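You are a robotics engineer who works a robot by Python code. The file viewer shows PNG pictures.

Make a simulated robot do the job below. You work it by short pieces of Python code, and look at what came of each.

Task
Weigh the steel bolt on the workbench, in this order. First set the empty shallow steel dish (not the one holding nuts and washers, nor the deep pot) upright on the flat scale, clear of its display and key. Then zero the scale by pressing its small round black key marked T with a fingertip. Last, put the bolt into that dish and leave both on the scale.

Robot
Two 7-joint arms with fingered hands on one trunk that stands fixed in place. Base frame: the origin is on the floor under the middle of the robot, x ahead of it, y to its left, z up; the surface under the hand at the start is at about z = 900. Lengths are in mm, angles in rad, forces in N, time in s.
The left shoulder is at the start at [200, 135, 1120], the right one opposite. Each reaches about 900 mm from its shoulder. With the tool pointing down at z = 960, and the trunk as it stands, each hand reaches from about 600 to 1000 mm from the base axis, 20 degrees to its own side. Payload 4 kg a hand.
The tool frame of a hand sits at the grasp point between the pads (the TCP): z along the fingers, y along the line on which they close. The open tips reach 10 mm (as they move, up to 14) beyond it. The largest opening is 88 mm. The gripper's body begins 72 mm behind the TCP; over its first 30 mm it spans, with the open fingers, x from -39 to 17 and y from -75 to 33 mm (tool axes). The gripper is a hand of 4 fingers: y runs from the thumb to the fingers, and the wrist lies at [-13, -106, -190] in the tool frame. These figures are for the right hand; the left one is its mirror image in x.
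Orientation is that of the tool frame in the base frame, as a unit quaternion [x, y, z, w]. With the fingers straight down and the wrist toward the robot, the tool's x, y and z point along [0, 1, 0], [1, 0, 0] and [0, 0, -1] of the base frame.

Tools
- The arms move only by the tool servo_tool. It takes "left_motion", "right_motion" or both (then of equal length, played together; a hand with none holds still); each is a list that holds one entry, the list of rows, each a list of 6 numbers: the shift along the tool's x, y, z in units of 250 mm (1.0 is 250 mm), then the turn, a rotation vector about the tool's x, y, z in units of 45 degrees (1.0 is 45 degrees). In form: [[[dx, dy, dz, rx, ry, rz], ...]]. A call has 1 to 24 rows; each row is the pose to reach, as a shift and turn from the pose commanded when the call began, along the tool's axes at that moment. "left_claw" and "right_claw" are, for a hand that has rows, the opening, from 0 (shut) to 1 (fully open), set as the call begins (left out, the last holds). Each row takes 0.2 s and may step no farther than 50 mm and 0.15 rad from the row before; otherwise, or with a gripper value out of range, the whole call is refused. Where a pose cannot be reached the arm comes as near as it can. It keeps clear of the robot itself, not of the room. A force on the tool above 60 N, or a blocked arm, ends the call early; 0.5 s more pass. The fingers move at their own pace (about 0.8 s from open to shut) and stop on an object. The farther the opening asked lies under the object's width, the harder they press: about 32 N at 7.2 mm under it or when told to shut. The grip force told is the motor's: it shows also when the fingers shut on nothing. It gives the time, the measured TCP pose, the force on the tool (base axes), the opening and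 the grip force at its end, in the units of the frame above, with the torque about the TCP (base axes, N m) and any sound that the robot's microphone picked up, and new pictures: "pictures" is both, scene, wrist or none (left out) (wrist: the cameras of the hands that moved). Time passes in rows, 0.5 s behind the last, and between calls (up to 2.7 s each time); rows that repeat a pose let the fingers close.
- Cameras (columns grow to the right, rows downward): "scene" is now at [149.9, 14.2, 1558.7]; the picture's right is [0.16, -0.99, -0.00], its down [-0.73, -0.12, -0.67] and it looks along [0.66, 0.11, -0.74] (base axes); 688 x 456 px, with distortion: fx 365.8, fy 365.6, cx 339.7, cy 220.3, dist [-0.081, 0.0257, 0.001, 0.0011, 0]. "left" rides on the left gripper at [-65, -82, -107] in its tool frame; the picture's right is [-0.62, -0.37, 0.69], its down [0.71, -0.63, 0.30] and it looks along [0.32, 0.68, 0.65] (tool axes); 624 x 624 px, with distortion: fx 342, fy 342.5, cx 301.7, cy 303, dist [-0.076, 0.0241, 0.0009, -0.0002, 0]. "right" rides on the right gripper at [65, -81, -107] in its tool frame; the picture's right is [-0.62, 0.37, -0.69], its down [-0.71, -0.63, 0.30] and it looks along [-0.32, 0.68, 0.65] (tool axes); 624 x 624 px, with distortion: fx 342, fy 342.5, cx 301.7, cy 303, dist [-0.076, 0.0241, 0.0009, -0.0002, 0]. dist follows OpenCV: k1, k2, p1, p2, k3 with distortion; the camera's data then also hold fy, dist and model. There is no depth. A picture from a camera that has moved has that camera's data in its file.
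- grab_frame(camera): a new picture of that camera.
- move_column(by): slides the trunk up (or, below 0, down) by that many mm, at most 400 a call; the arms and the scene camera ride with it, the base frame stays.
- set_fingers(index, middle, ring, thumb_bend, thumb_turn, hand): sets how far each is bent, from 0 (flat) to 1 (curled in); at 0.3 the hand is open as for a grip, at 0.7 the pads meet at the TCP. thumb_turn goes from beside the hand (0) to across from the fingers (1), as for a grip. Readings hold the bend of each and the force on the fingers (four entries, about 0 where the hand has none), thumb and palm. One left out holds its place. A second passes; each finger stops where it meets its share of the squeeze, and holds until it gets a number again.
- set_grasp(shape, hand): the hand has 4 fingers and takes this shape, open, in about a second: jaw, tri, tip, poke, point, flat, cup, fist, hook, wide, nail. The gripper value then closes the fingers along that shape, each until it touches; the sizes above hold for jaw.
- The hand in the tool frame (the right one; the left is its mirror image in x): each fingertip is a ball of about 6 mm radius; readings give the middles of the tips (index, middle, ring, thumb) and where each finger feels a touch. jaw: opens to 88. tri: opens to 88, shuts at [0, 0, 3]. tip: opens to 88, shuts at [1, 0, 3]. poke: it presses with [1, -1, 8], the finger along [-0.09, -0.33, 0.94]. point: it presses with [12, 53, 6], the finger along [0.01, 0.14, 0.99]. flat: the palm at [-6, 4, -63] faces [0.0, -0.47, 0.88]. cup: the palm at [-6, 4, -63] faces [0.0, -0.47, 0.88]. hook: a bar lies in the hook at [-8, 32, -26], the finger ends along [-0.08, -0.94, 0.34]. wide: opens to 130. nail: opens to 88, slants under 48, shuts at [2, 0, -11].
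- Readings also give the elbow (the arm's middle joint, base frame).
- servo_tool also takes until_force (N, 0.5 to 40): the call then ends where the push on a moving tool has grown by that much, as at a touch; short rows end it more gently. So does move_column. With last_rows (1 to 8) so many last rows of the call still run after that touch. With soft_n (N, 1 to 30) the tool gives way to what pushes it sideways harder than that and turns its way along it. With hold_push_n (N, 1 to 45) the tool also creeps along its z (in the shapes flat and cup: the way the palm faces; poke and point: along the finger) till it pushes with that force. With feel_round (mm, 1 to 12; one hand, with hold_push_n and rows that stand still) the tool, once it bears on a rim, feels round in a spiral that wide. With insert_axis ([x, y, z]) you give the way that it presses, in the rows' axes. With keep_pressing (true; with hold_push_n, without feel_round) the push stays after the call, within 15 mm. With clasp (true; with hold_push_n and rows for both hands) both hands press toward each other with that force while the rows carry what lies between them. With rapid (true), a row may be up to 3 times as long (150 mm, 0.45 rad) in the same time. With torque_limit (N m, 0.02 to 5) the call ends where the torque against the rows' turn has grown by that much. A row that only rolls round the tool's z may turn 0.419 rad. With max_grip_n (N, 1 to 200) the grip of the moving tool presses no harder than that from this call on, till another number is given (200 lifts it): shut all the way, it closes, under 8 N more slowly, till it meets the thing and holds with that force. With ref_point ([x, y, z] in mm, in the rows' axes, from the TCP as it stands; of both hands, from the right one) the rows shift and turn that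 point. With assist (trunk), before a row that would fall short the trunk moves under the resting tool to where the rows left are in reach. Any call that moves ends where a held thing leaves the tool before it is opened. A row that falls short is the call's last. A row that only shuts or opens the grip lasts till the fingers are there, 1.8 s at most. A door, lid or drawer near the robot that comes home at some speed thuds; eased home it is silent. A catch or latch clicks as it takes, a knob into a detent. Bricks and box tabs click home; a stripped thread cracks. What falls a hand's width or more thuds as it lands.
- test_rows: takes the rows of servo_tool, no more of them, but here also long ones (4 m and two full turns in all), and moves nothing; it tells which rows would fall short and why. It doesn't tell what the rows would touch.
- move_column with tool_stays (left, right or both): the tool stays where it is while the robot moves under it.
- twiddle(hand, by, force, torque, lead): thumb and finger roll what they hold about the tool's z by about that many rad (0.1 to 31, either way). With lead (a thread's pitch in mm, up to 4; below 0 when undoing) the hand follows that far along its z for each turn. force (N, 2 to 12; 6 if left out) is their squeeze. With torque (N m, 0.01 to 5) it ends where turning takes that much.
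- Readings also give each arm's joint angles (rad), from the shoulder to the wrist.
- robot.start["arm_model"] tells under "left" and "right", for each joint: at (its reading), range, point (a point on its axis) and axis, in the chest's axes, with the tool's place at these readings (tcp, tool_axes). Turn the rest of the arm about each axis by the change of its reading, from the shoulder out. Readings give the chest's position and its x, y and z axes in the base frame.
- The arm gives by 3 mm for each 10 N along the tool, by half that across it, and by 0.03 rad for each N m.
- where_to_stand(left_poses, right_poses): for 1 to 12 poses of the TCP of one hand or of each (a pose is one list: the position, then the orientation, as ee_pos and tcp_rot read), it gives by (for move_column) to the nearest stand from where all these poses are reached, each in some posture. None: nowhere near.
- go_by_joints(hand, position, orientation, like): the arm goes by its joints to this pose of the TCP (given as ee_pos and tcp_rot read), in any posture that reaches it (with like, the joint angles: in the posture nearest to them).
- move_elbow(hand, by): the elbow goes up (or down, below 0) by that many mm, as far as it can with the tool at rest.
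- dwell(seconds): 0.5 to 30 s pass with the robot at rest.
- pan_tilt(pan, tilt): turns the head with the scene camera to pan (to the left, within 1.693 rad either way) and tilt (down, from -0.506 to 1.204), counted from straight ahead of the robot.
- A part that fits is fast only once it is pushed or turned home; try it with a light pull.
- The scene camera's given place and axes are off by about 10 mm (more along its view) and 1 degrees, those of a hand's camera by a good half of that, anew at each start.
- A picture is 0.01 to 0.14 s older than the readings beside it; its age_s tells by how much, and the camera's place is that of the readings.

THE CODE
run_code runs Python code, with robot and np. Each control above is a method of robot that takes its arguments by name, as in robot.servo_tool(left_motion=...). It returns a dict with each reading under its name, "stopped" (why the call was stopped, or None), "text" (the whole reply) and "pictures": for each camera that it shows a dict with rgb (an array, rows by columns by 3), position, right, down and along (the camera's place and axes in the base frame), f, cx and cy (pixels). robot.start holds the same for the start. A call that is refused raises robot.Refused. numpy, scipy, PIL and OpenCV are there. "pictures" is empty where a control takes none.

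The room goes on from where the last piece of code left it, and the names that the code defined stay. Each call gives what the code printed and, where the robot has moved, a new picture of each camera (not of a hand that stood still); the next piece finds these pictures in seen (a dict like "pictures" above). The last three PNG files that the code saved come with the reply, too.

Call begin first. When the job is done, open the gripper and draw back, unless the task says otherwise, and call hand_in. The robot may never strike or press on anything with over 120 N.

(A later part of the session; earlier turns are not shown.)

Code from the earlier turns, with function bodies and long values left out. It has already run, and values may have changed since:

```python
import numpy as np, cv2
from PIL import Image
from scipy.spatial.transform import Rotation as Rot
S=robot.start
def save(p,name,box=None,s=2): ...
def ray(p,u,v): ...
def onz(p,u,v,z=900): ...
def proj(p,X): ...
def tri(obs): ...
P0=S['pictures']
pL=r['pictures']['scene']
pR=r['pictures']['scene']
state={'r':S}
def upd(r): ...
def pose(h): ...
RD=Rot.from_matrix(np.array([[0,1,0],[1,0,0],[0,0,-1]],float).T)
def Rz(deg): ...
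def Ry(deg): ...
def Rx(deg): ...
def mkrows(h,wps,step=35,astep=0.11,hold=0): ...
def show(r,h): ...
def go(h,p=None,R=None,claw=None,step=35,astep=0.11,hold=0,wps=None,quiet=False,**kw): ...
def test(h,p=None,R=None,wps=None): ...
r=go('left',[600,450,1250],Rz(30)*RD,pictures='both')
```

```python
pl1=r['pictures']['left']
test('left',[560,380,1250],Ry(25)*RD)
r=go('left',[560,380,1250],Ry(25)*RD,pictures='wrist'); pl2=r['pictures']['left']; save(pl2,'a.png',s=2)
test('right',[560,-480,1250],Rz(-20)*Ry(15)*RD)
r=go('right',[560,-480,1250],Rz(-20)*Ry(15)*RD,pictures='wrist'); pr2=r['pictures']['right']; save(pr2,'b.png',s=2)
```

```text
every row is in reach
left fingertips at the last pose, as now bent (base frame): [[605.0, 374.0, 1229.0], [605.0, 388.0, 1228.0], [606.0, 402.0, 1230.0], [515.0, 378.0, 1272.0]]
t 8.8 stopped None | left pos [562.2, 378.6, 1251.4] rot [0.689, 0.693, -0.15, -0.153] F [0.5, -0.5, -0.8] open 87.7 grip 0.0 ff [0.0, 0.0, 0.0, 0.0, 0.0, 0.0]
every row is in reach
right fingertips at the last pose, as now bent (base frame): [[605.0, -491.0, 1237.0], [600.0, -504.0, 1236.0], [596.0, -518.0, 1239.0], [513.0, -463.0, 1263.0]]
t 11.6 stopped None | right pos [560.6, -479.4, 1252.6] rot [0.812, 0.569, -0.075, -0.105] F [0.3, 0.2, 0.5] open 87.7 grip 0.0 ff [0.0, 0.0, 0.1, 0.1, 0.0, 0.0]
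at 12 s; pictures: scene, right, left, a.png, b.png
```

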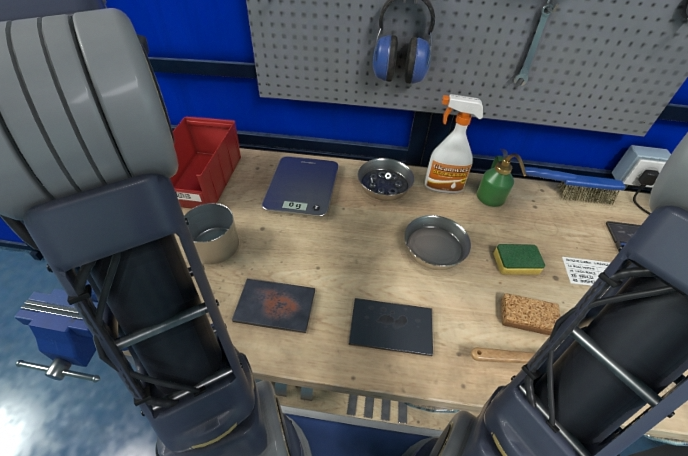

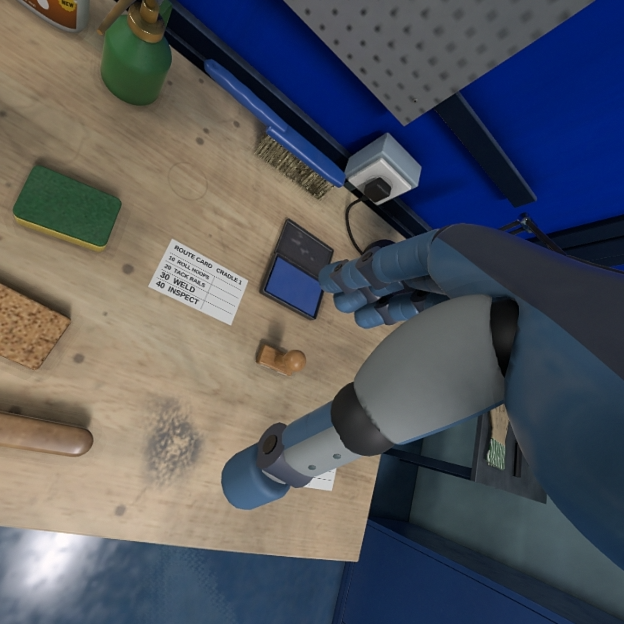

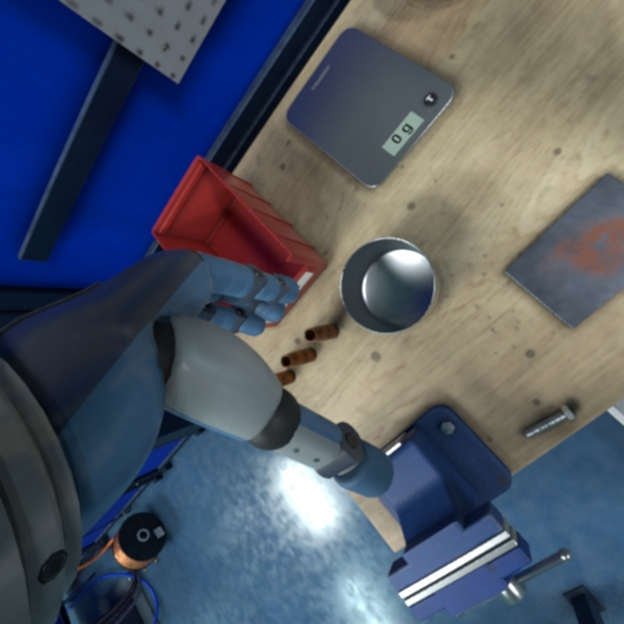

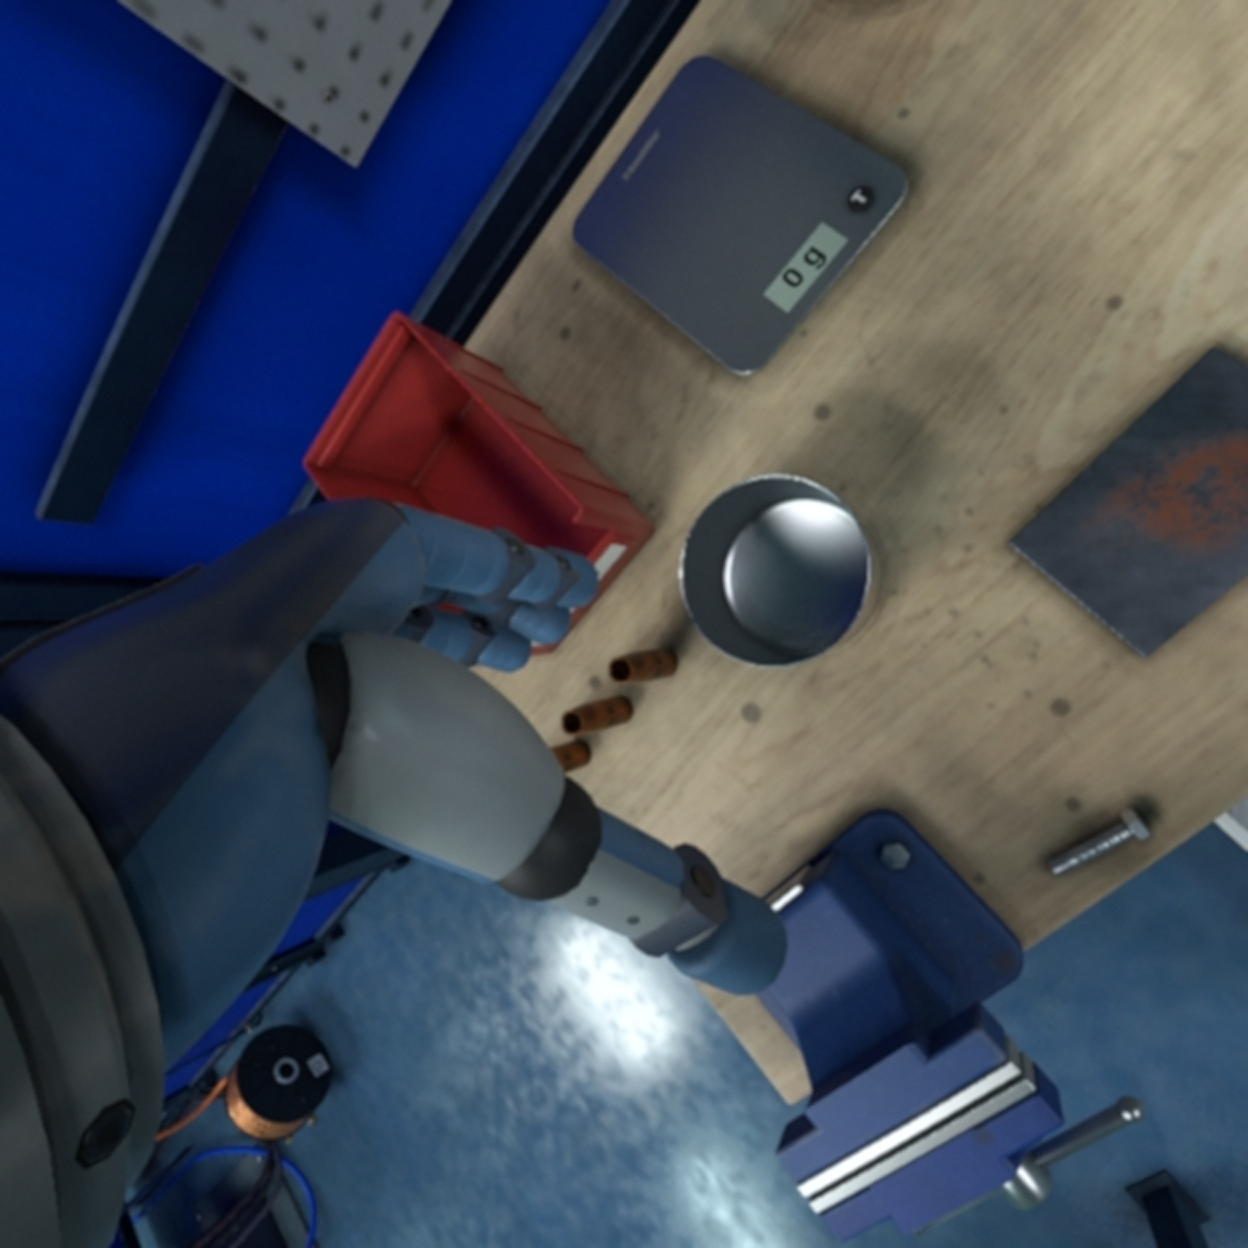

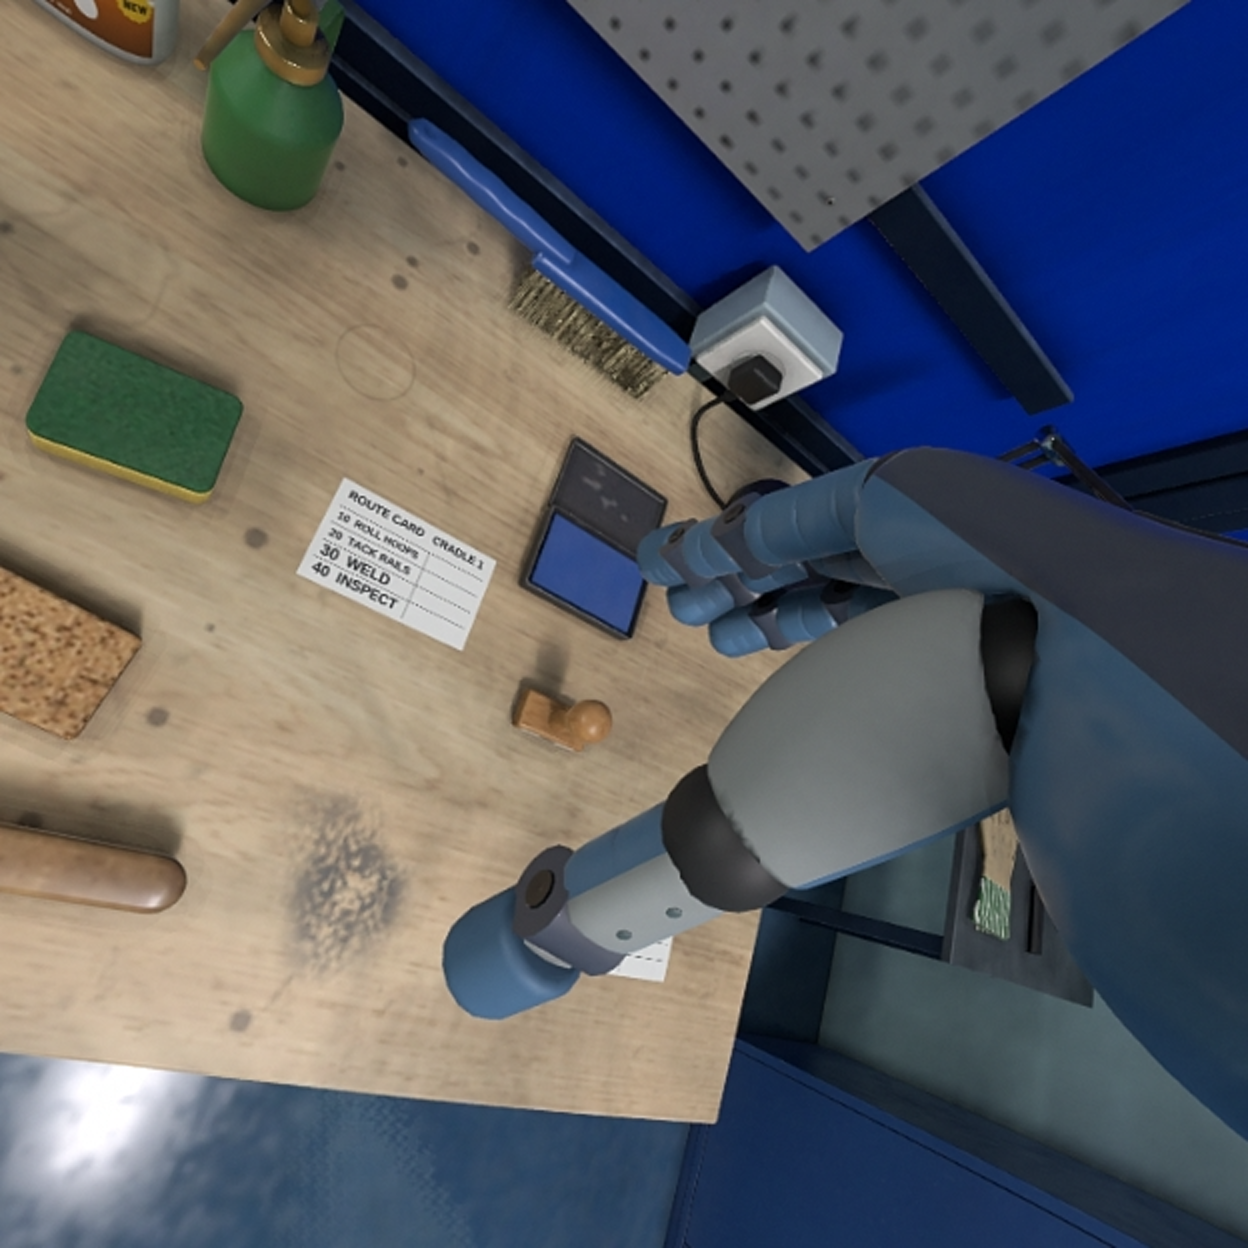

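```python
ps=seen['scene']
print('bolt tip',onz(pl2,527,433,906),'head',onz(pl2,568,412,909))
print('edge',onz(pl2,1030/2,945/2),onz(pl2,1210/2,826/2))
print('vise base',onz(pl2,885/2,812/2,910),onz(pl2,1020/2,955/2,910))
print('key',tri([(P0['left'],472,246),(pl2,430,99)]), onz(pl2,430,99,920),onz(P0['left'],472,246,920),onz(ps,317,207.6,920))
print('plate corner',tri([(P0['left'],544,439),(pl2,505,272)]))
for nm,a,b,c in [('FL',(823,646),(745,375),(660,522)),('FR',(993,483),(909,185),(815,539)),('BR',(820,360),(705,57),(848,406)),('BL',(695,500),(573,235),(708,393))]:
    print(nm,tri([(P0['left'],a[0]/2,a[1]/2),(pl2,b[0]/2,b[1]/2)]),onz(P0['left'],a[0]/2,a[1]/2,920),onz(pl2,b[0]/2,b[1]/2,920),onz(ps,c[0]/2.5,c[1]/2.5,920))
for z in (925,935):
    print('dish',z,[onz(ps,u/2.5,v/2.5,z) for u,v in [(1014,592),(1178,615),(1085,539),(1105,668)]])
    print('dishR',z,[onz(P0['right'],u/2,v/2,z) for u,v in [(84,645),(368,660),(220,523),(225,780)]])
save(ps,'a.png',(380,190,500,290),8)
save(P0['right'],'b.png',(20,240,210,410),5)
save(pl2,'c.png',(490,370,610,470),8)
```

```text
bolt tip [390.19 386.59 906.  ] head [383.89 336.03 909.  ]
edge [360.66 432.16 900.  ] [358.95 309.65 900.  ]
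vise base [474.13 439.33 910.  ] [362.77 438.51 910.  ]
key (array([774.61, 155.32, 907.84]), [2.0, 2.0]) [766.54 160.5  920.  ] [769.02 155.77 920.  ] [755.04 165.85 920.  ]
plate corner (array([546.4 , 264.77, 895.9 ]), [2.0, 2.0])
FL (array([758.49, 291.33, 901.26]), [2.5, 2.5]) [750.07 286.95 920.  ] [747.37 293.25 920.  ] [731.03 292.89 920.  ]
FR (array([754.26, 131.79, 904.99]), [2.0, 2.0]) [747.58 133.3  920.  ] [745.47 138.66 920.  ] [732.25 139.35 920.  ]
BR (array([960.34, 127.6 , 901.75]), [2.4, 2.4]) [944.6  129.47 920.  ] [941.37 136.25 920.  ] [935.49 139.86 920.  ]
BL (array([968.35, 292.29, 897.54]), [2.4, 2.4]) [948.03 287.3  920.  ] [945.48 294.31 920.  ] [934.43 299.19 920.  ]
dish 925 [array([691.53, -50.39, 925.  ]), array([ 687.5 , -196.09,  925.  ]), array([ 767.9 , -115.05,  925.  ]), array([ 619.76, -129.75,  925.  ])]
dishR 925 [array([647.9 , -85.91, 925.  ]), array([ 754.71, -202.66,  925.  ]), array([751.76, -78.7 , 925.  ]), array([ 641.01, -186.1 ,  925.  ])]
dish 935 [array([682.99, -49.37, 935.  ]), array([ 679.02, -192.77,  935.  ]), array([ 758.15, -113.02,  935.  ]), array([ 612.35, -127.48,  935.  ])]
dishR 935 [array([645.01, -86.91, 935.  ]), array([ 749.25, -200.84,  935.  ]), array([746.37, -79.86, 935.  ]), array([ 638.29, -184.67,  935.  ])]
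at 12 s; pictures: a.png, b.png, c.png
```

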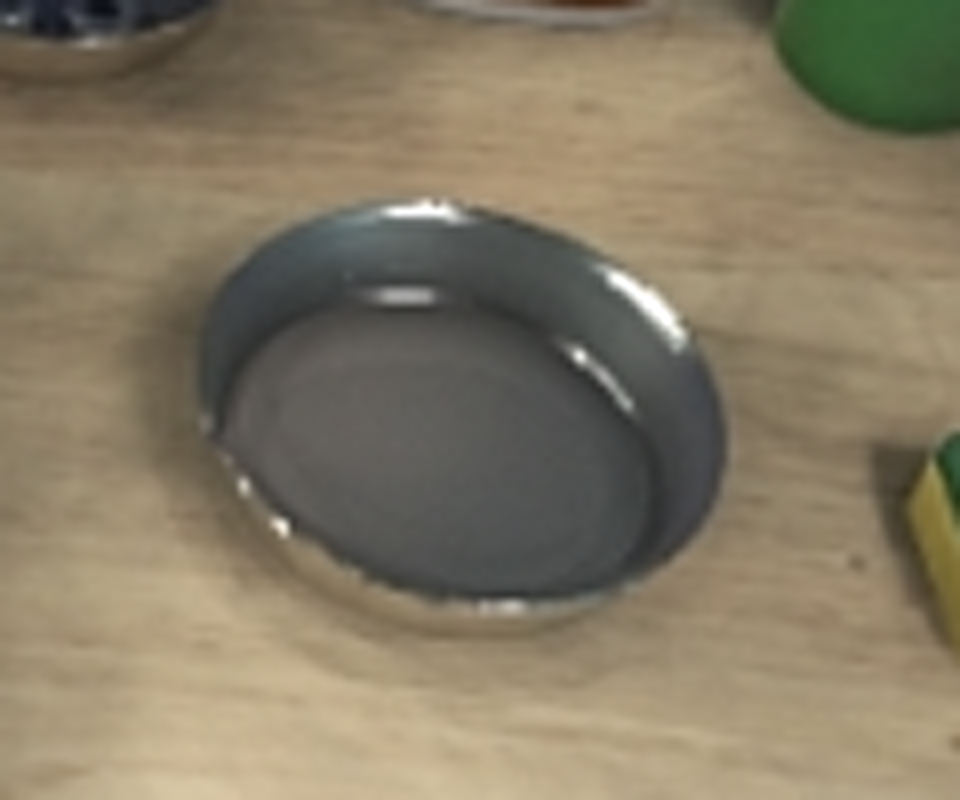

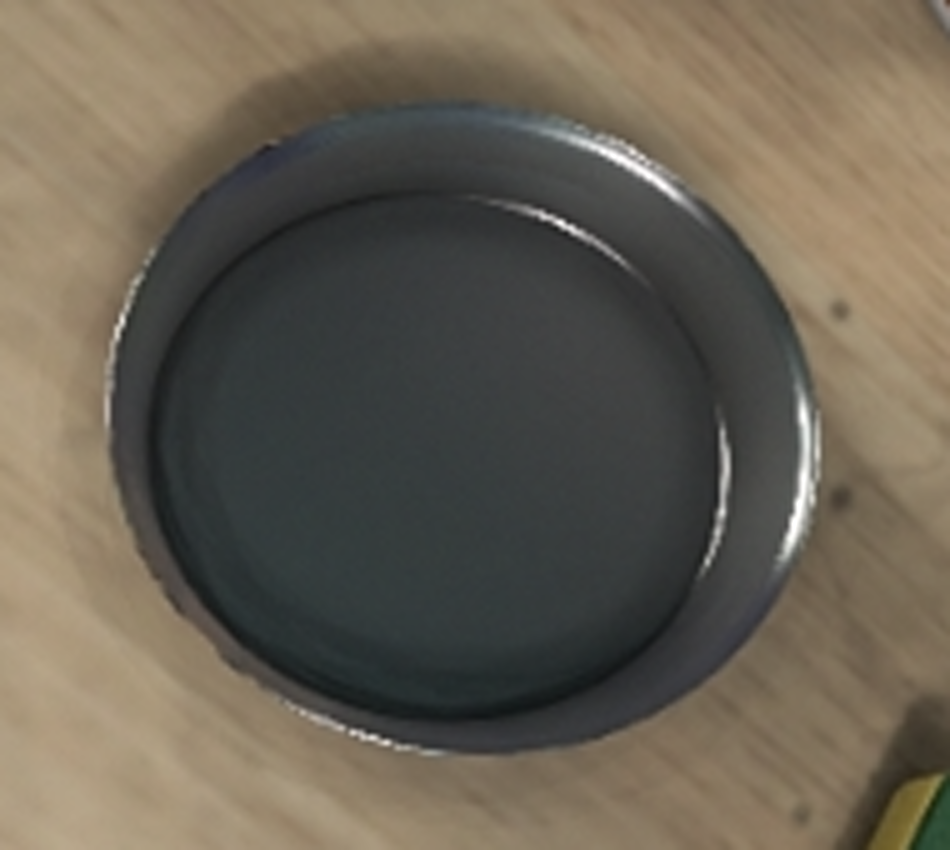

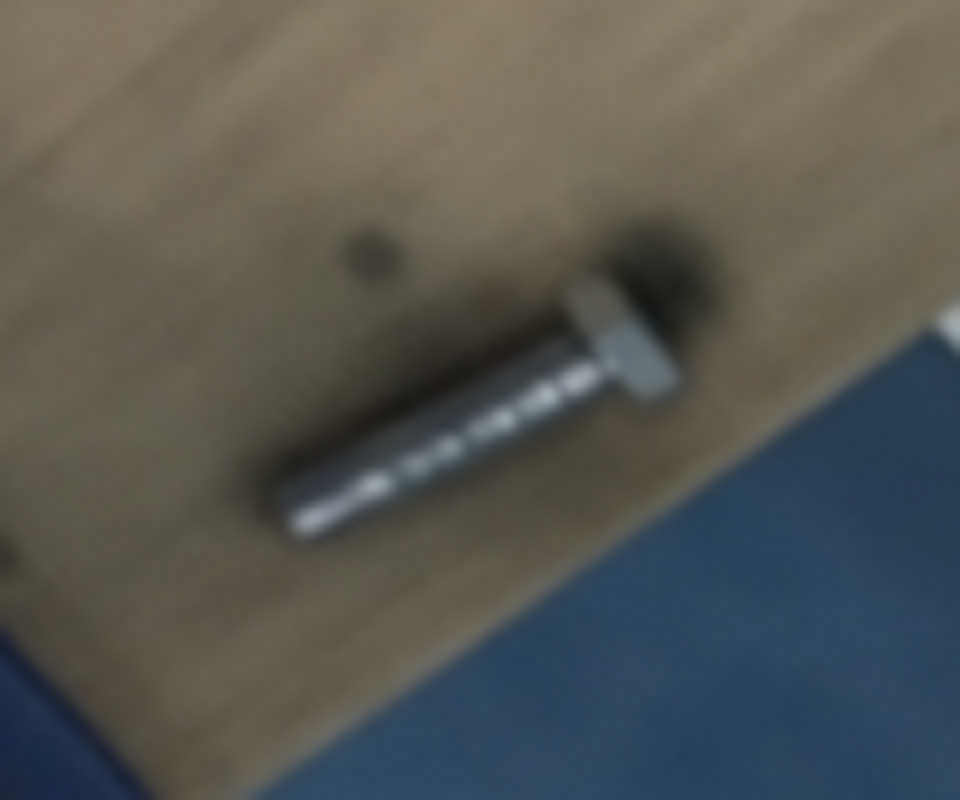

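```python
DB={'right':[P0['right'],pr2],'left':[P0['left'],pl1,pl2],'scene':[P0['scene'],ps]}
views=[([600,-220,1150],Ry(20)*RD),([640,-160,1100],Rz(35)*Ry(10)*RD),([700,20,1130],Rz(40)*Ry(5)*RD)]
for i,(p,R) in enumerate(views):
    t=test('right',p,R)
    if 'every row is in reach' not in t['text']: break
    r=go('right',p,R,hold=2,pictures='wrist'); DB['right'].append(r['pictures']['right']); save(r['pictures']['right'],'abc'[i]+'.png',s=1.5)
```

```text
every row is in reach
right fingertips at the last pose, as now bent (base frame): [[644.0, -215.0, 1130.0], [644.0, -229.0, 1129.0], [645.0, -243.0, 1132.0], [551.0, -220.0, 1165.0]]
t 14.0 stopped None | right pos [598.5, -221.9, 1148.2] rot [0.697, 0.695, -0.121, -0.125] F [-0.1, -0.3, -0.6] open 87.7 grip 0.0 ff [0.0, 0.0, 0.0, 0.0, 0.0, 0.0]
every row is in reach
right fingertips at the last pose, as now bent (base frame): [[676.0, -127.0, 1090.0], [685.0, -138.0, 1089.0], [693.0, -149.0, 1092.0], [599.0, -187.0, 1109.0]]
t 15.8 stopped None | right pos [641.2, -157.8, 1100.9] rot [0.459, 0.884, -0.08, -0.038] F [0.1, -0.8, -0.3] open 87.7 grip 0.1 ff [0.0, 0.0, 0.0, 0.0, 0.0, 0.0]
every row is in reach
right fingertips at the last pose, as now bent (base frame): [[733.0, 55.0, 1124.0], [742.0, 44.0, 1123.0], [752.0, 34.0, 1126.0], [660.0, -13.0, 1134.0]]
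t 17.7 stopped None | right pos [699.6, 17.9, 1130.1] rot [0.421, 0.906, -0.037, -0.021] F [-0.7, -0.6, 0.5] open 87.7 grip 0.0 ff [0.1, 0.1, 0.1, 0.0, 0.0, 0.0]
at 18 s; pictures: scene, right, a.png, b.png, c.png
```

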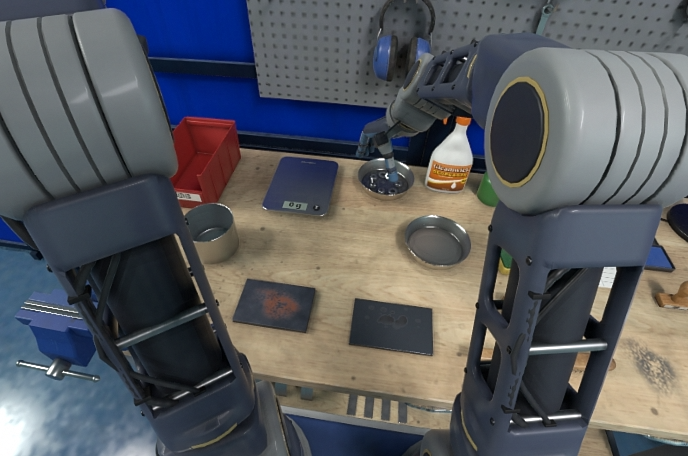

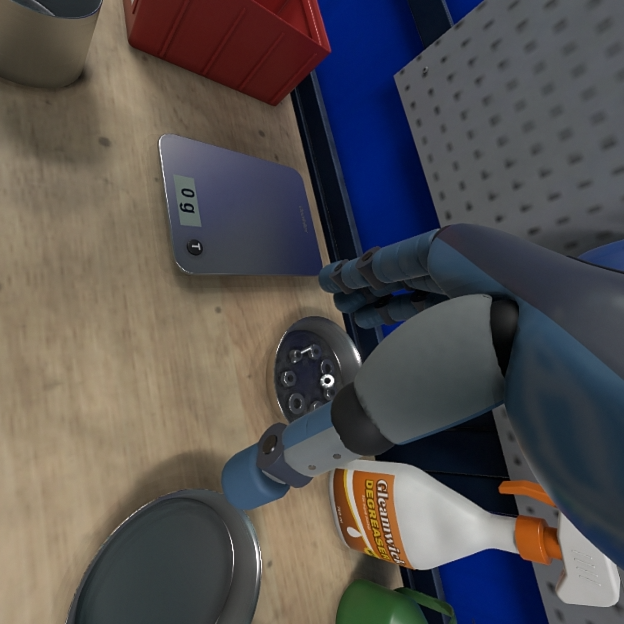

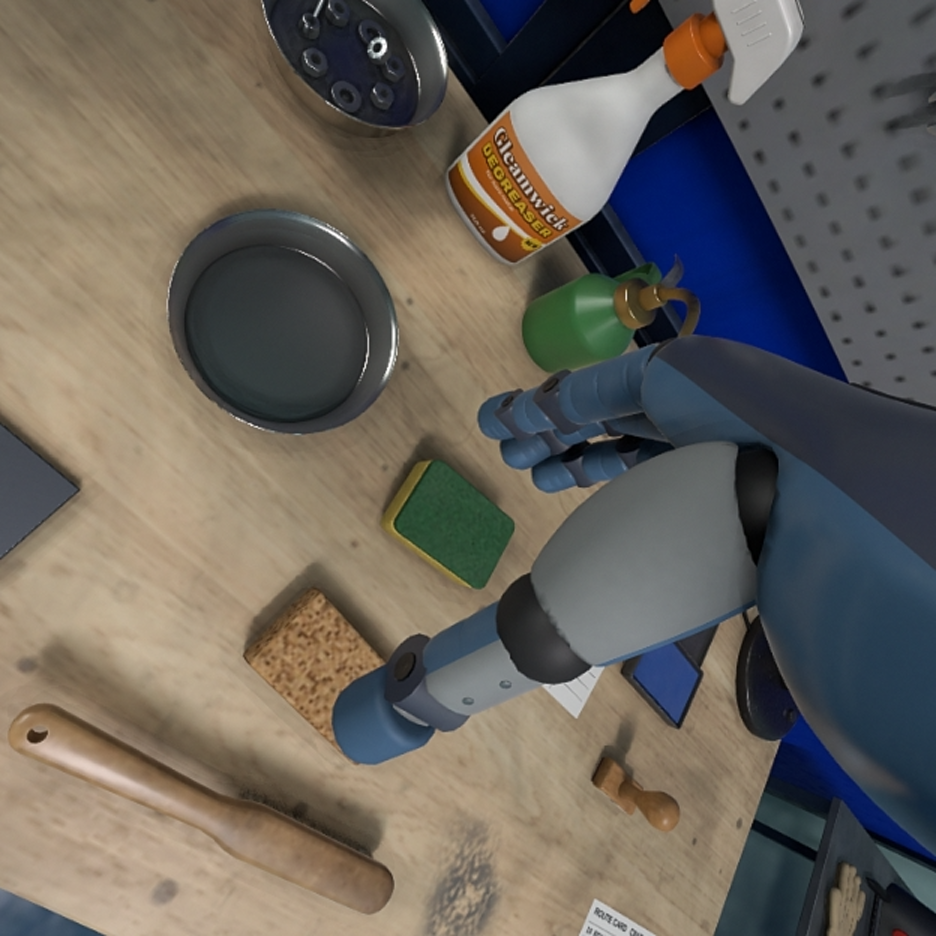

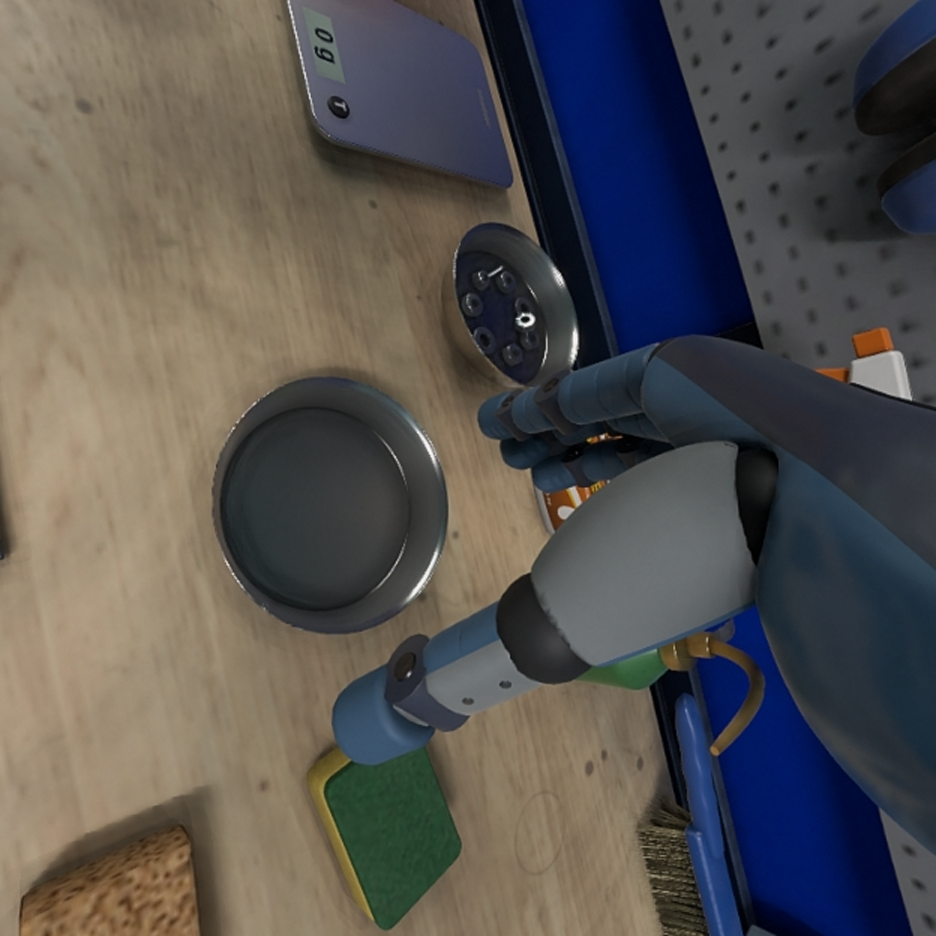

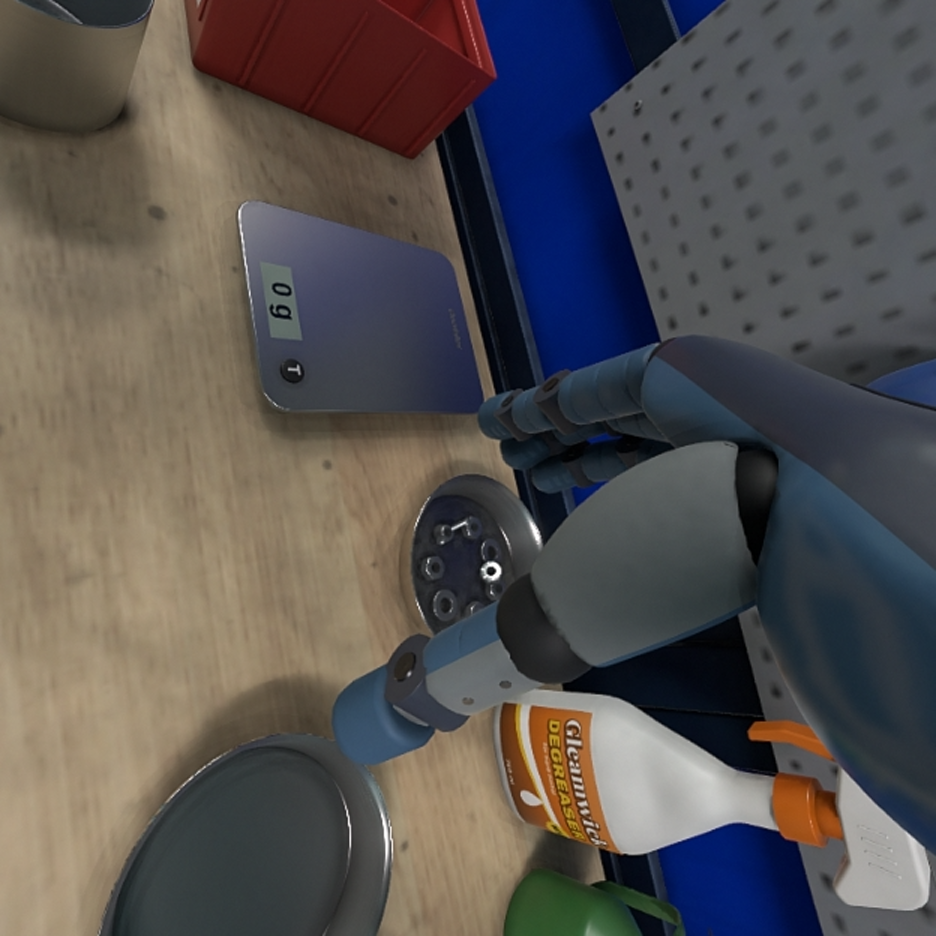

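```python
views=[([780,110,1080],Rz(25)*Ry(10)*RD),([720,100,1120],Rz(-25)*Ry(10)*RD),([620,-60,1130],Rz(-30)*Ry(15)*RD)]
for i,(p,R) in enumerate(views):
    t=test('right',p,R)
    if 'every row is in reach' not in t['text']: break
    r=go('right',p,R,hold=2,pictures='wrist'); DB['right'].append(r['pictures']['right']); save(r['pictures']['right'],'abc'[i]+'.png',s=1.5)
```

```text
every row is in reach
right fingertips at the last pose, as now bent (base frame): [[821.0, 136.0, 1069.0], [827.0, 123.0, 1068.0], [834.0, 111.0, 1071.0], [735.0, 90.0, 1088.0]]
t 19.3 stopped None | right pos [780.5, 111.0, 1077.9] rot [0.536, 0.839, -0.076, -0.046] F [0.6, -0.8, 0.1] open 87.7 grip 0.0 ff [0.1, 0.1, 0.1, 0.0, 0.1, 0.0]
every row is in reach
right fingertips at the last pose, as now bent (base frame): [[764.0, 84.0, 1112.0], [759.0, 71.0, 1110.0], [754.0, 58.0, 1113.0], [674.0, 121.0, 1130.0]]
t 22.0 stopped None | right pos [718.2, 100.8, 1122.5] rot [0.839, 0.537, -0.045, -0.074] F [0.0, -0.1, 0.4] open 87.7 grip 0.1 ff [0.0, 0.0, 0.0, 0.1, 0.1, 0.0]
every row is in reach
right fingertips at the last pose, as now bent (base frame): [[663.0, -79.0, 1115.0], [656.0, -92.0, 1114.0], [650.0, -104.0, 1117.0], [578.0, -36.0, 1142.0]]
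t 23.7 stopped None | right pos [621.2, -60.6, 1129.1] rot [0.858, 0.496, -0.065, -0.112] F [0.0, -0.7, -0.1] open 87.7 grip 0.0 ff [0.0, 0.0, 0.1, 0.0, 0.0, 0.0]
at 24 s; pictures: scene, right, a.png, b.png, c.png
```

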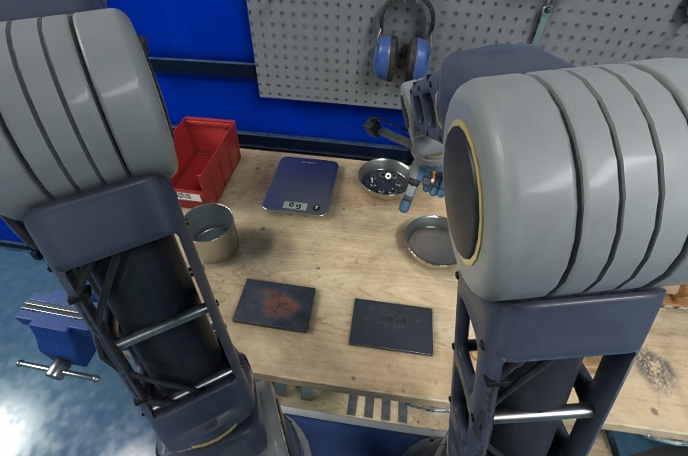

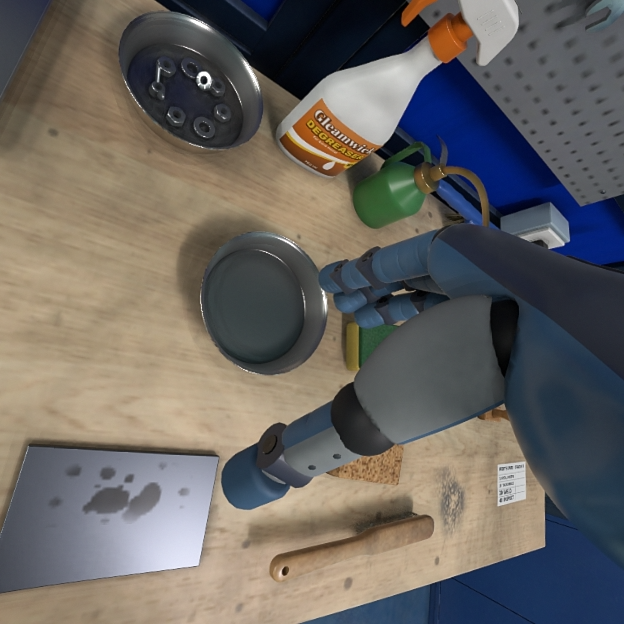

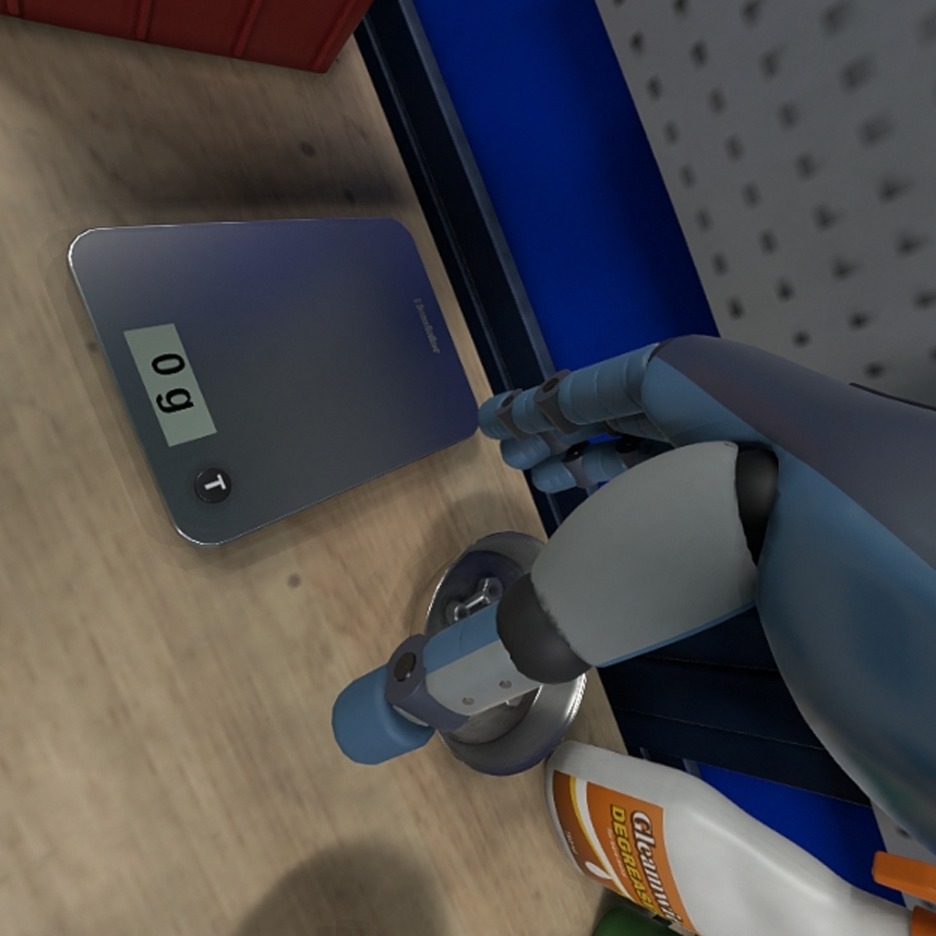

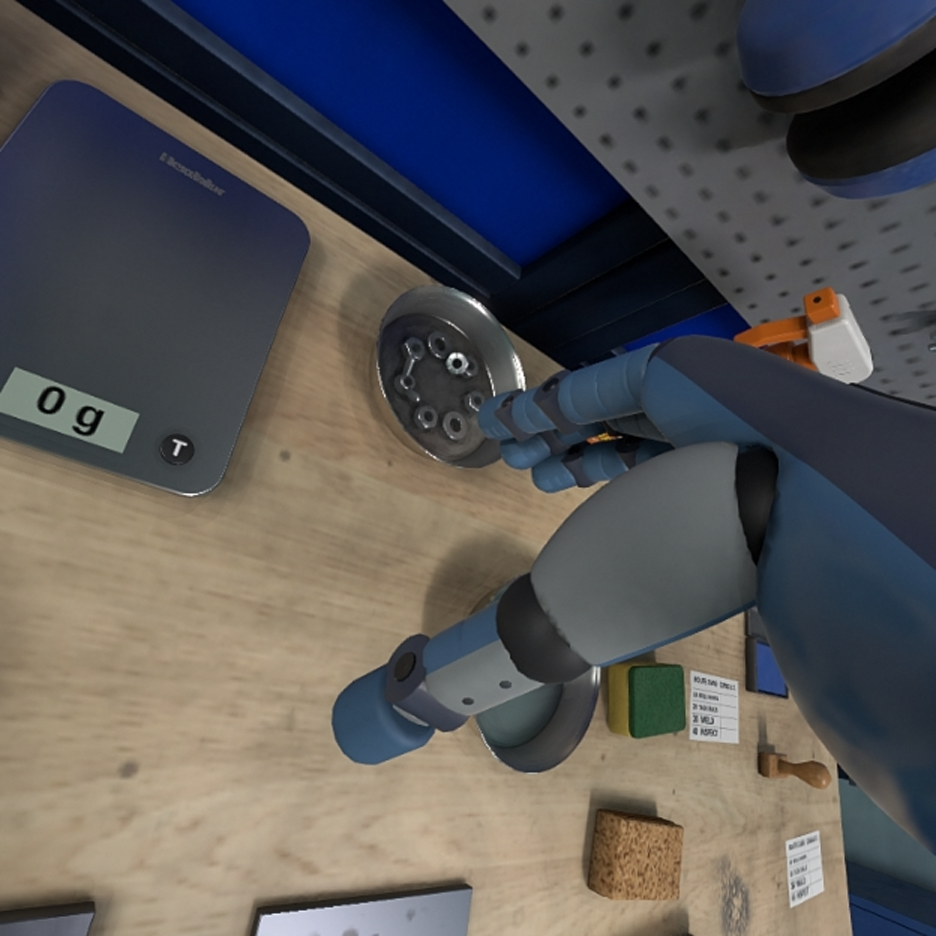

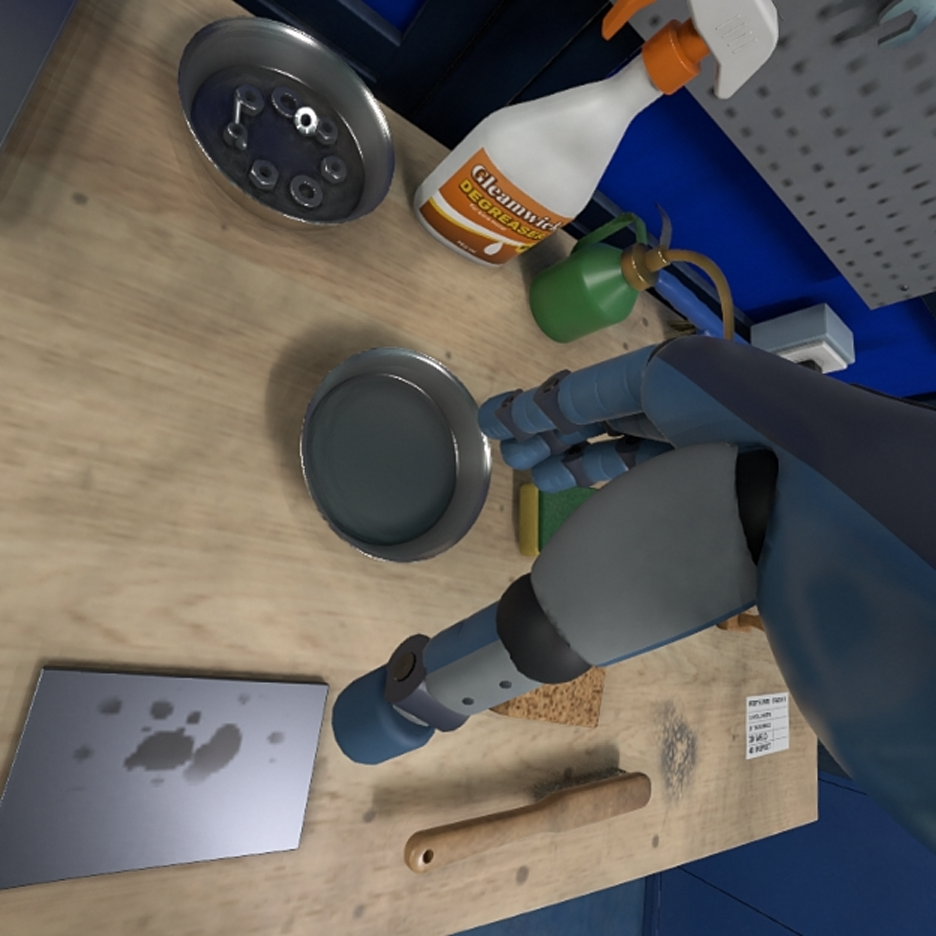

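```python
from scipy.optimize import least_squares
def corr(p,x):
    q=dict(p); M=np.stack([p['right'],p['down'],p['along']],1)
    U,_,Vt=np.linalg.svd(M); M=U@Vt
    q['position']=p['position']+M@x[:3]; M2=M@Rot.from_rotvec(np.radians(x[3:6])).as_matrix()
    q['right'],q['down'],q['along']=M2.T; return q
def rays(p,uv):
    K=np.array([[p['f'],0,p['cx']],[0,p.get('fy',p['f']),p['cy']],[0,0,1]])
    n=cv2.undistortPointsIter(np.array(uv,float).reshape(-1,1,2),K,np.array(p['dist']),None,None,(3,30,1e-9))[:,0]
    d=n[:,:1]*p['right']+n[:,1:]*p['down']+p['along']
    return d/np.linalg.norm(d,axis=1,keepdims=True)
def onzs(p,uv,z):
    d=rays(p,uv); return p['position']+d*((z-p['position'][2])/d[:,2:3])
def top(p,z,x0,x1,y0,y1,res=1.0):
    xs=np.arange(x1,x0,-res); ys=np.arange(y1,y0,-res)
    X,Y=np.meshgrid(xs,ys,indexing='ij'); W=np.stack([X,Y,np.full_like(X,z)],-1).reshape(-1,3).astype(float)-p['position']
    c=np.stack([W@p['right'],W@p['down'],W@p['along']],1); a=c[:,0]/c[:,2]; b=c[:,1]/c[:,2]
    k1,k2,p1,p2,k3=p['dist']; r2=a*a+b*b; f=1+k1*r2+k2*r2*r2
    u=p['f']*(a*f+2*p1*a*b+p2*(r2+2*a*a))+p['cx']; v=p.get('fy',p['f'])*(b*f+p1*(r2+2*b*b)+2*p2*a*b)+p['cy']
    u[(c[:,2]<=0)|(r2>3)]=-100
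    return cv2.remap(p['rgb'],u.reshape(X.shape).astype(np.float32),v.reshape(X.shape).astype(np.float32),cv2.INTER_CUBIC)
def woodmask(im):
    f=cv2.GaussianBlur(im,(0,0),3).astype(float)
    m=(f[...,0]>f[...,2]*1.12)&(f[...,0]<f[...,2]*1.75)&(f[...,1]>60)&(f[...,0]>f[...,1]*0.98)
    return m
def matches(pics,xs,z=900,sr=16):
    x0,x1,y0,y1=350.,1000.,-600.,600.
    T=[top(corr(p,x),z,x0,x1,y0,y1) for p,x in zip(pics,xs)]
    G=[];Mk=[]
    for t in T:
        g=cv2.cvtColor(t,cv2.COLOR_RGB2GRAY).astype(np.float32)
        G.append((cv2.GaussianBlur(g,(0,0),1.3)-cv2.GaussianBlur(g,(0,0),6))); Mk.append(cv2.erode(woodmask(t).astype(np.uint8),np.ones((57,57),np.uint8),borderValue=0))
    out=[];h=22
    for i in range(len(T)):
        for j in range(i+1,len(T)):
            for a in range(45,T[0].shape[0]-45,22):
                for b in range(45,T[0].shape[1]-45,22):
                    if not(Mk[i][a,b] and Mk[j][a,b]): continue
                    s=cv2.matchTemplate(G[j][a-h-sr:a+h+sr+1,b-h-sr:b+h+sr+1],G[i][a-h:a+h+1,b-h:b+h+1],cv2.TM_CCOEFF_NORMED)
                    _,mx,_,(c,rw)=cv2.minMaxLoc(s)
                    if mx<0.72 or min(c,rw)==0 or max(c,rw)==2*sr: continue
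                    dc=0.5*(s[rw,c-1]-s[rw,c+1])/(s[rw,c-1]-2*mx+s[rw,c+1]); dr=0.5*(s[rw-1,c]-s[rw+1,c])/(s[rw-1,c]-2*mx+s[rw+1,c])
                    ui=proj(corr(pics[i],xs[i]),[x1-a,y1-b,z])[0]; uj=proj(corr(pics[j],xs[j]),[x1-(a+rw-sr+dr),y1-(b+c-sr+dc),z])[0]
                    out.append((i,j,*ui,*uj))
    return np.array(out)
def calib(pics,cams,x0=None,z0=900,sr=16):
    x0=x0 or {c:np.zeros(6) for c in set(cams)}; names=sorted(set(cams))
    M=matches(pics,[x0[c] for c in cams],z0,sr)
    prs=sorted(set((int(a),int(b)) for a,b in M[:,:2])); print(len(M),[(p,int(((M[:,0]==p[0])&(M[:,1]==p[1])).sum())) for p in prs])
    def res(v,prior=True):
        X={n:v[1+6*k:7+6*k] for k,n in enumerate(names)}; Q=[corr(p,X[c]) for p,c in zip(pics,cams)]; o=[]
        for i,j in prs:
            m=M[(M[:,0]==i)&(M[:,1]==j)]
            o.append((onzs(Q[i],m[:,2:4],v[0])-onzs(Q[j],m[:,4:6],v[0]))[:,:2].ravel())
        if prior:
            for n in names: o.append(X[n]/np.array([5,5,5,.6,.6,.6])*1.0)
        return np.concatenate(o)
    s=least_squares(res,np.concatenate([[z0]]+[x0[n] for n in names]),loss='soft_l1',f_scale=0.7)
    print('z',s.x[0],'med res',np.median(np.abs(res(s.x,False))),'before',np.median(np.abs(res(np.concatenate([[z0]]+[np.zeros(6) for n in names]),False))))
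    X={n:s.x[1+6*k:7+6*k] for k,n in enumerate(names)}; print(X); return X,s.x[0]
CAL,ZB=calib(DB['right'],['right']*len(DB['right']))
pics=DB['right']+DB['left']+DB['scene'][1:]; cams=['right']*len(DB['right'])+['left']*3+['scene']
CAL,ZB=calib(pics,cams,{'right':CAL['right'],'left':np.zeros(6),'scene':np.zeros(6)},ZB,sr=20)
CAL,ZB=calib(pics,cams,CAL,ZB,sr=6)
```

```text
1145 [((0, 1), 62), ((0, 2), 57), ((0, 3), 59), ((0, 4), 23), ((0, 5), 9), ((0, 6), 36), ((0, 7), 34), ((1, 2), 25), ((1, 3), 46), ((1, 4), 3), ((1, 6), 30), ((1, 7), 18), ((2, 3), 55), ((2, 4), 39), ((2, 5), 15), ((2, 6), 56), ((2, 7), 71), ((3, 4), 68), ((3, 5), 26), ((3, 6), 76), ((3, 7), 63), ((4, 5), 30), ((4, 6), 56), ((4, 7), 59), ((5, 6), 41), ((5, 7), 28), ((6, 7), 60)]
z 894.122444010446 med res 0.6487129716139748 before 2.482574462877956
{'right': array([-9.29,  4.79,  9.36, -0.21,  0.21,  0.31])}
code8:22: RuntimeWarning: overflow encountered in cast
  return cv2.remap(p['rgb'],u.reshape(X.shape).astype(np.float32),v.reshape(X.shape).astype(np.float32),cv2.INTER_CUBIC)
2352 [((0, 1), 56), ((0, 2), 58), ((0, 3), 56), ((0, 4), 24), ((0, 5), 9), ((0, 6), 35), ((0, 7), 39), ((0, 8), 18), ((0, 10), 1), ((1, 2), 22), ((1, 3), 44), ((1, 4), 2), ((1, 6), 26), ((1, 7), 18), ((2, 3), 53), ((2, 4), 36), ((2, 5), 15), ((2, 6), 55), ((2, 7), 69), ((2, 8), 18), ((2, 10), 7), ((2, 11), 27), ((3, 4), 64), ((3, 5), 23), ((3, 6), 74), ((3, 7), 59), ((3, 8), 41), ((3, 10), 46), ((3, 11), 94), ((4, 5), 28), ((4, 6), 53), ((4, 7), 56), ((4, 8), 76), ((4, 9), 14), ((4, 10), 72), ((4, 11), 85), ((5, 6), 36), ((5, 7), 27), ((5, 8), 19), ((5, 10), 19), ((5, 11), 21), ((6, 7), 58), ((6, 8), 40), ((6, 10), 43), ((6, 11), 79), ((7, 8), 29), ((7, 10), 15), ((7, 11), 51), ((8, 9), 44), ((8, 10), 126), ((8, 11), 104), ((9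, 10), 48), ((9, 11), 17), ((10, 11), 103)]
z 896.3394051398628 med res 0.5303985873781301 before 4.739127080422023
{'left': array([-0.55,  0.11, -9.1 ,  0.06, -0.26,  0.35]), 'right': array([-8.23,  5.01,  7.92, -0.11,  0.29,  0.3 ]), 'scene': array([ -2.29,   3.52, -16.48,   0.55,   1.27,  -0.18])}
2769 [((0, 1), 56), ((0, 2), 54), ((0, 3), 57), ((0, 4), 24), ((0, 5), 9), ((0, 6), 35), ((0, 7), 39), ((0, 8), 17), ((0, 10), 2), ((0, 11), 87), ((1, 2), 22), ((1, 3), 44), ((1, 4), 2), ((1, 6), 25), ((1, 7), 17), ((1, 11), 92), ((2, 3), 53), ((2, 4), 35), ((2, 5), 13), ((2, 6), 51), ((2, 7), 64), ((2, 8), 17), ((2, 10), 8), ((2, 11), 76), ((3, 4), 64), ((3, 5), 24), ((3, 6), 73), ((3, 7), 61), ((3, 8), 43), ((3, 10), 48), ((3, 11), 152), ((4, 5), 28), ((4, 6), 52), ((4, 7), 56), ((4, 8), 78), ((4, 9), 14), ((4, 10), 74), ((4, 11), 108), ((5, 6), 36), ((5, 7), 27), ((5, 8), 20), ((5, 10), 20), ((5, 11), 35), ((6, 7), 57), ((6, 8), 42), ((6, 10), 43), ((6, 11), 96), ((7, 8), 29), ((7, 10), 18), ((7, 11), 85), ((8, 9), 49), ((8, 10), 134), ((8, 11), 113), ((9, 10), 53), ((9, 11), 25), ((10, 11), 113)]
z 896.0178171235892 med res 0.5277279103576547 before 5.902141503999843
{'left': array([-0.88,  0.11, -8.84,  0.04, -0.2 ,  0.35]), 'right': array([-8.27,  5.01,  7.99, -0.12,  0.27,  0.3 ]), 'scene': array([ -3.31,   2.33, -17.16,   0.46,   1.34,  -0.22])}
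at 24 s; pictures: none, as the robot has not moved
```

```python
def tips_w(h,r=None):
    r=r or state['r']; p=np.array(r[h+'_ee_pos']);R=Rot.from_quat(r[h+'_tcp_rot']); return p+R.apply(np.array(r[h+'_fingertips']))
def overlay(p,pts_list,name,box=None,s=2):
    im=p['rgb']; box=box or (0,0,im.shape[1],im.shape[0])
    im=cv2.resize(np.ascontiguousarray(im[box[1]:box[3],box[0]:box[2]]),None,fx=s,fy=s,interpolation=cv2.INTER_CUBIC)
    for uv,col,rad in pts_list:
        for k,(u,v) in enumerate(uv):
            rr=rad[k] if hasattr(rad,'__len__') else rad
            cv2.circle(im,(int(round((u-box[0]+.5)*s-.5)),int(round((v-box[1]+.5)*s-.5))),max(1,int(rr*s)),col,1)
    Image.fromarray(im).save(name)
for h,p,nm in (('right',DB['right'][-1],'a.png'),('left',pl2,'b.png')):
    T=tips_w(h); q=corr(p,CAL[h]); rad=342*6/((T-p['position'])@p['along'])
    overlay(p,[(proj(p,T),(255,0,0),rad),(proj(q,T),(0,255,0),rad)],nm,(180,220,450,540),3)
q=corr(DB['right'][5],CAL['right'])
t=top(q,914,720,1000,100,320,0.25); Image.fromarray(t).save('c.png')
R_=[corr(p,CAL['right']) for p in DB['right']]
def c15(u,v): return ((u+.5)/1.5-.5,(v+.5)/1.5-.5)
print('key',tri([(R_[3],*c15(339,106)),(R_[4],*c15(292,370)),(R_[5],*c15(213,484)),(R_[6],*c15(177,448))]))
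print('disp corner FR',tri([(R_[4],*c15(270,337)),(R_[5],*c15(168,446)),(R_[6],*c15(123,453))]))
print('disp corner BR',tri([(R_[3],*c15(345,83)),(R_[4],*c15(302,340)),(R_[5],*c15(217,433)),(R_[6],*c15(139,414))]))
print('disp corner BL',tri([(R_[4],*c15(291,266)),(R_[5],*c15(175,323)),(R_[6],*c15(17,367))]))
```

```text
key (array([769.75, 154.85, 916.5 ]), [0.9, 1.2, 0.8, 1.2])
disp corner FR (array([758.2 , 179.72, 912.09]), [0.2, 0.5, 0.4])
disp corner BR (array([781.12, 179.17, 916.13]), [0.8, 0.9, 1.3, 1.4])
disp corner BL (array([782.02, 239.21, 915.28]), [0.5, 1.0, 0.5])
at 24 s; pictures: a.png, b.png, c.png
```

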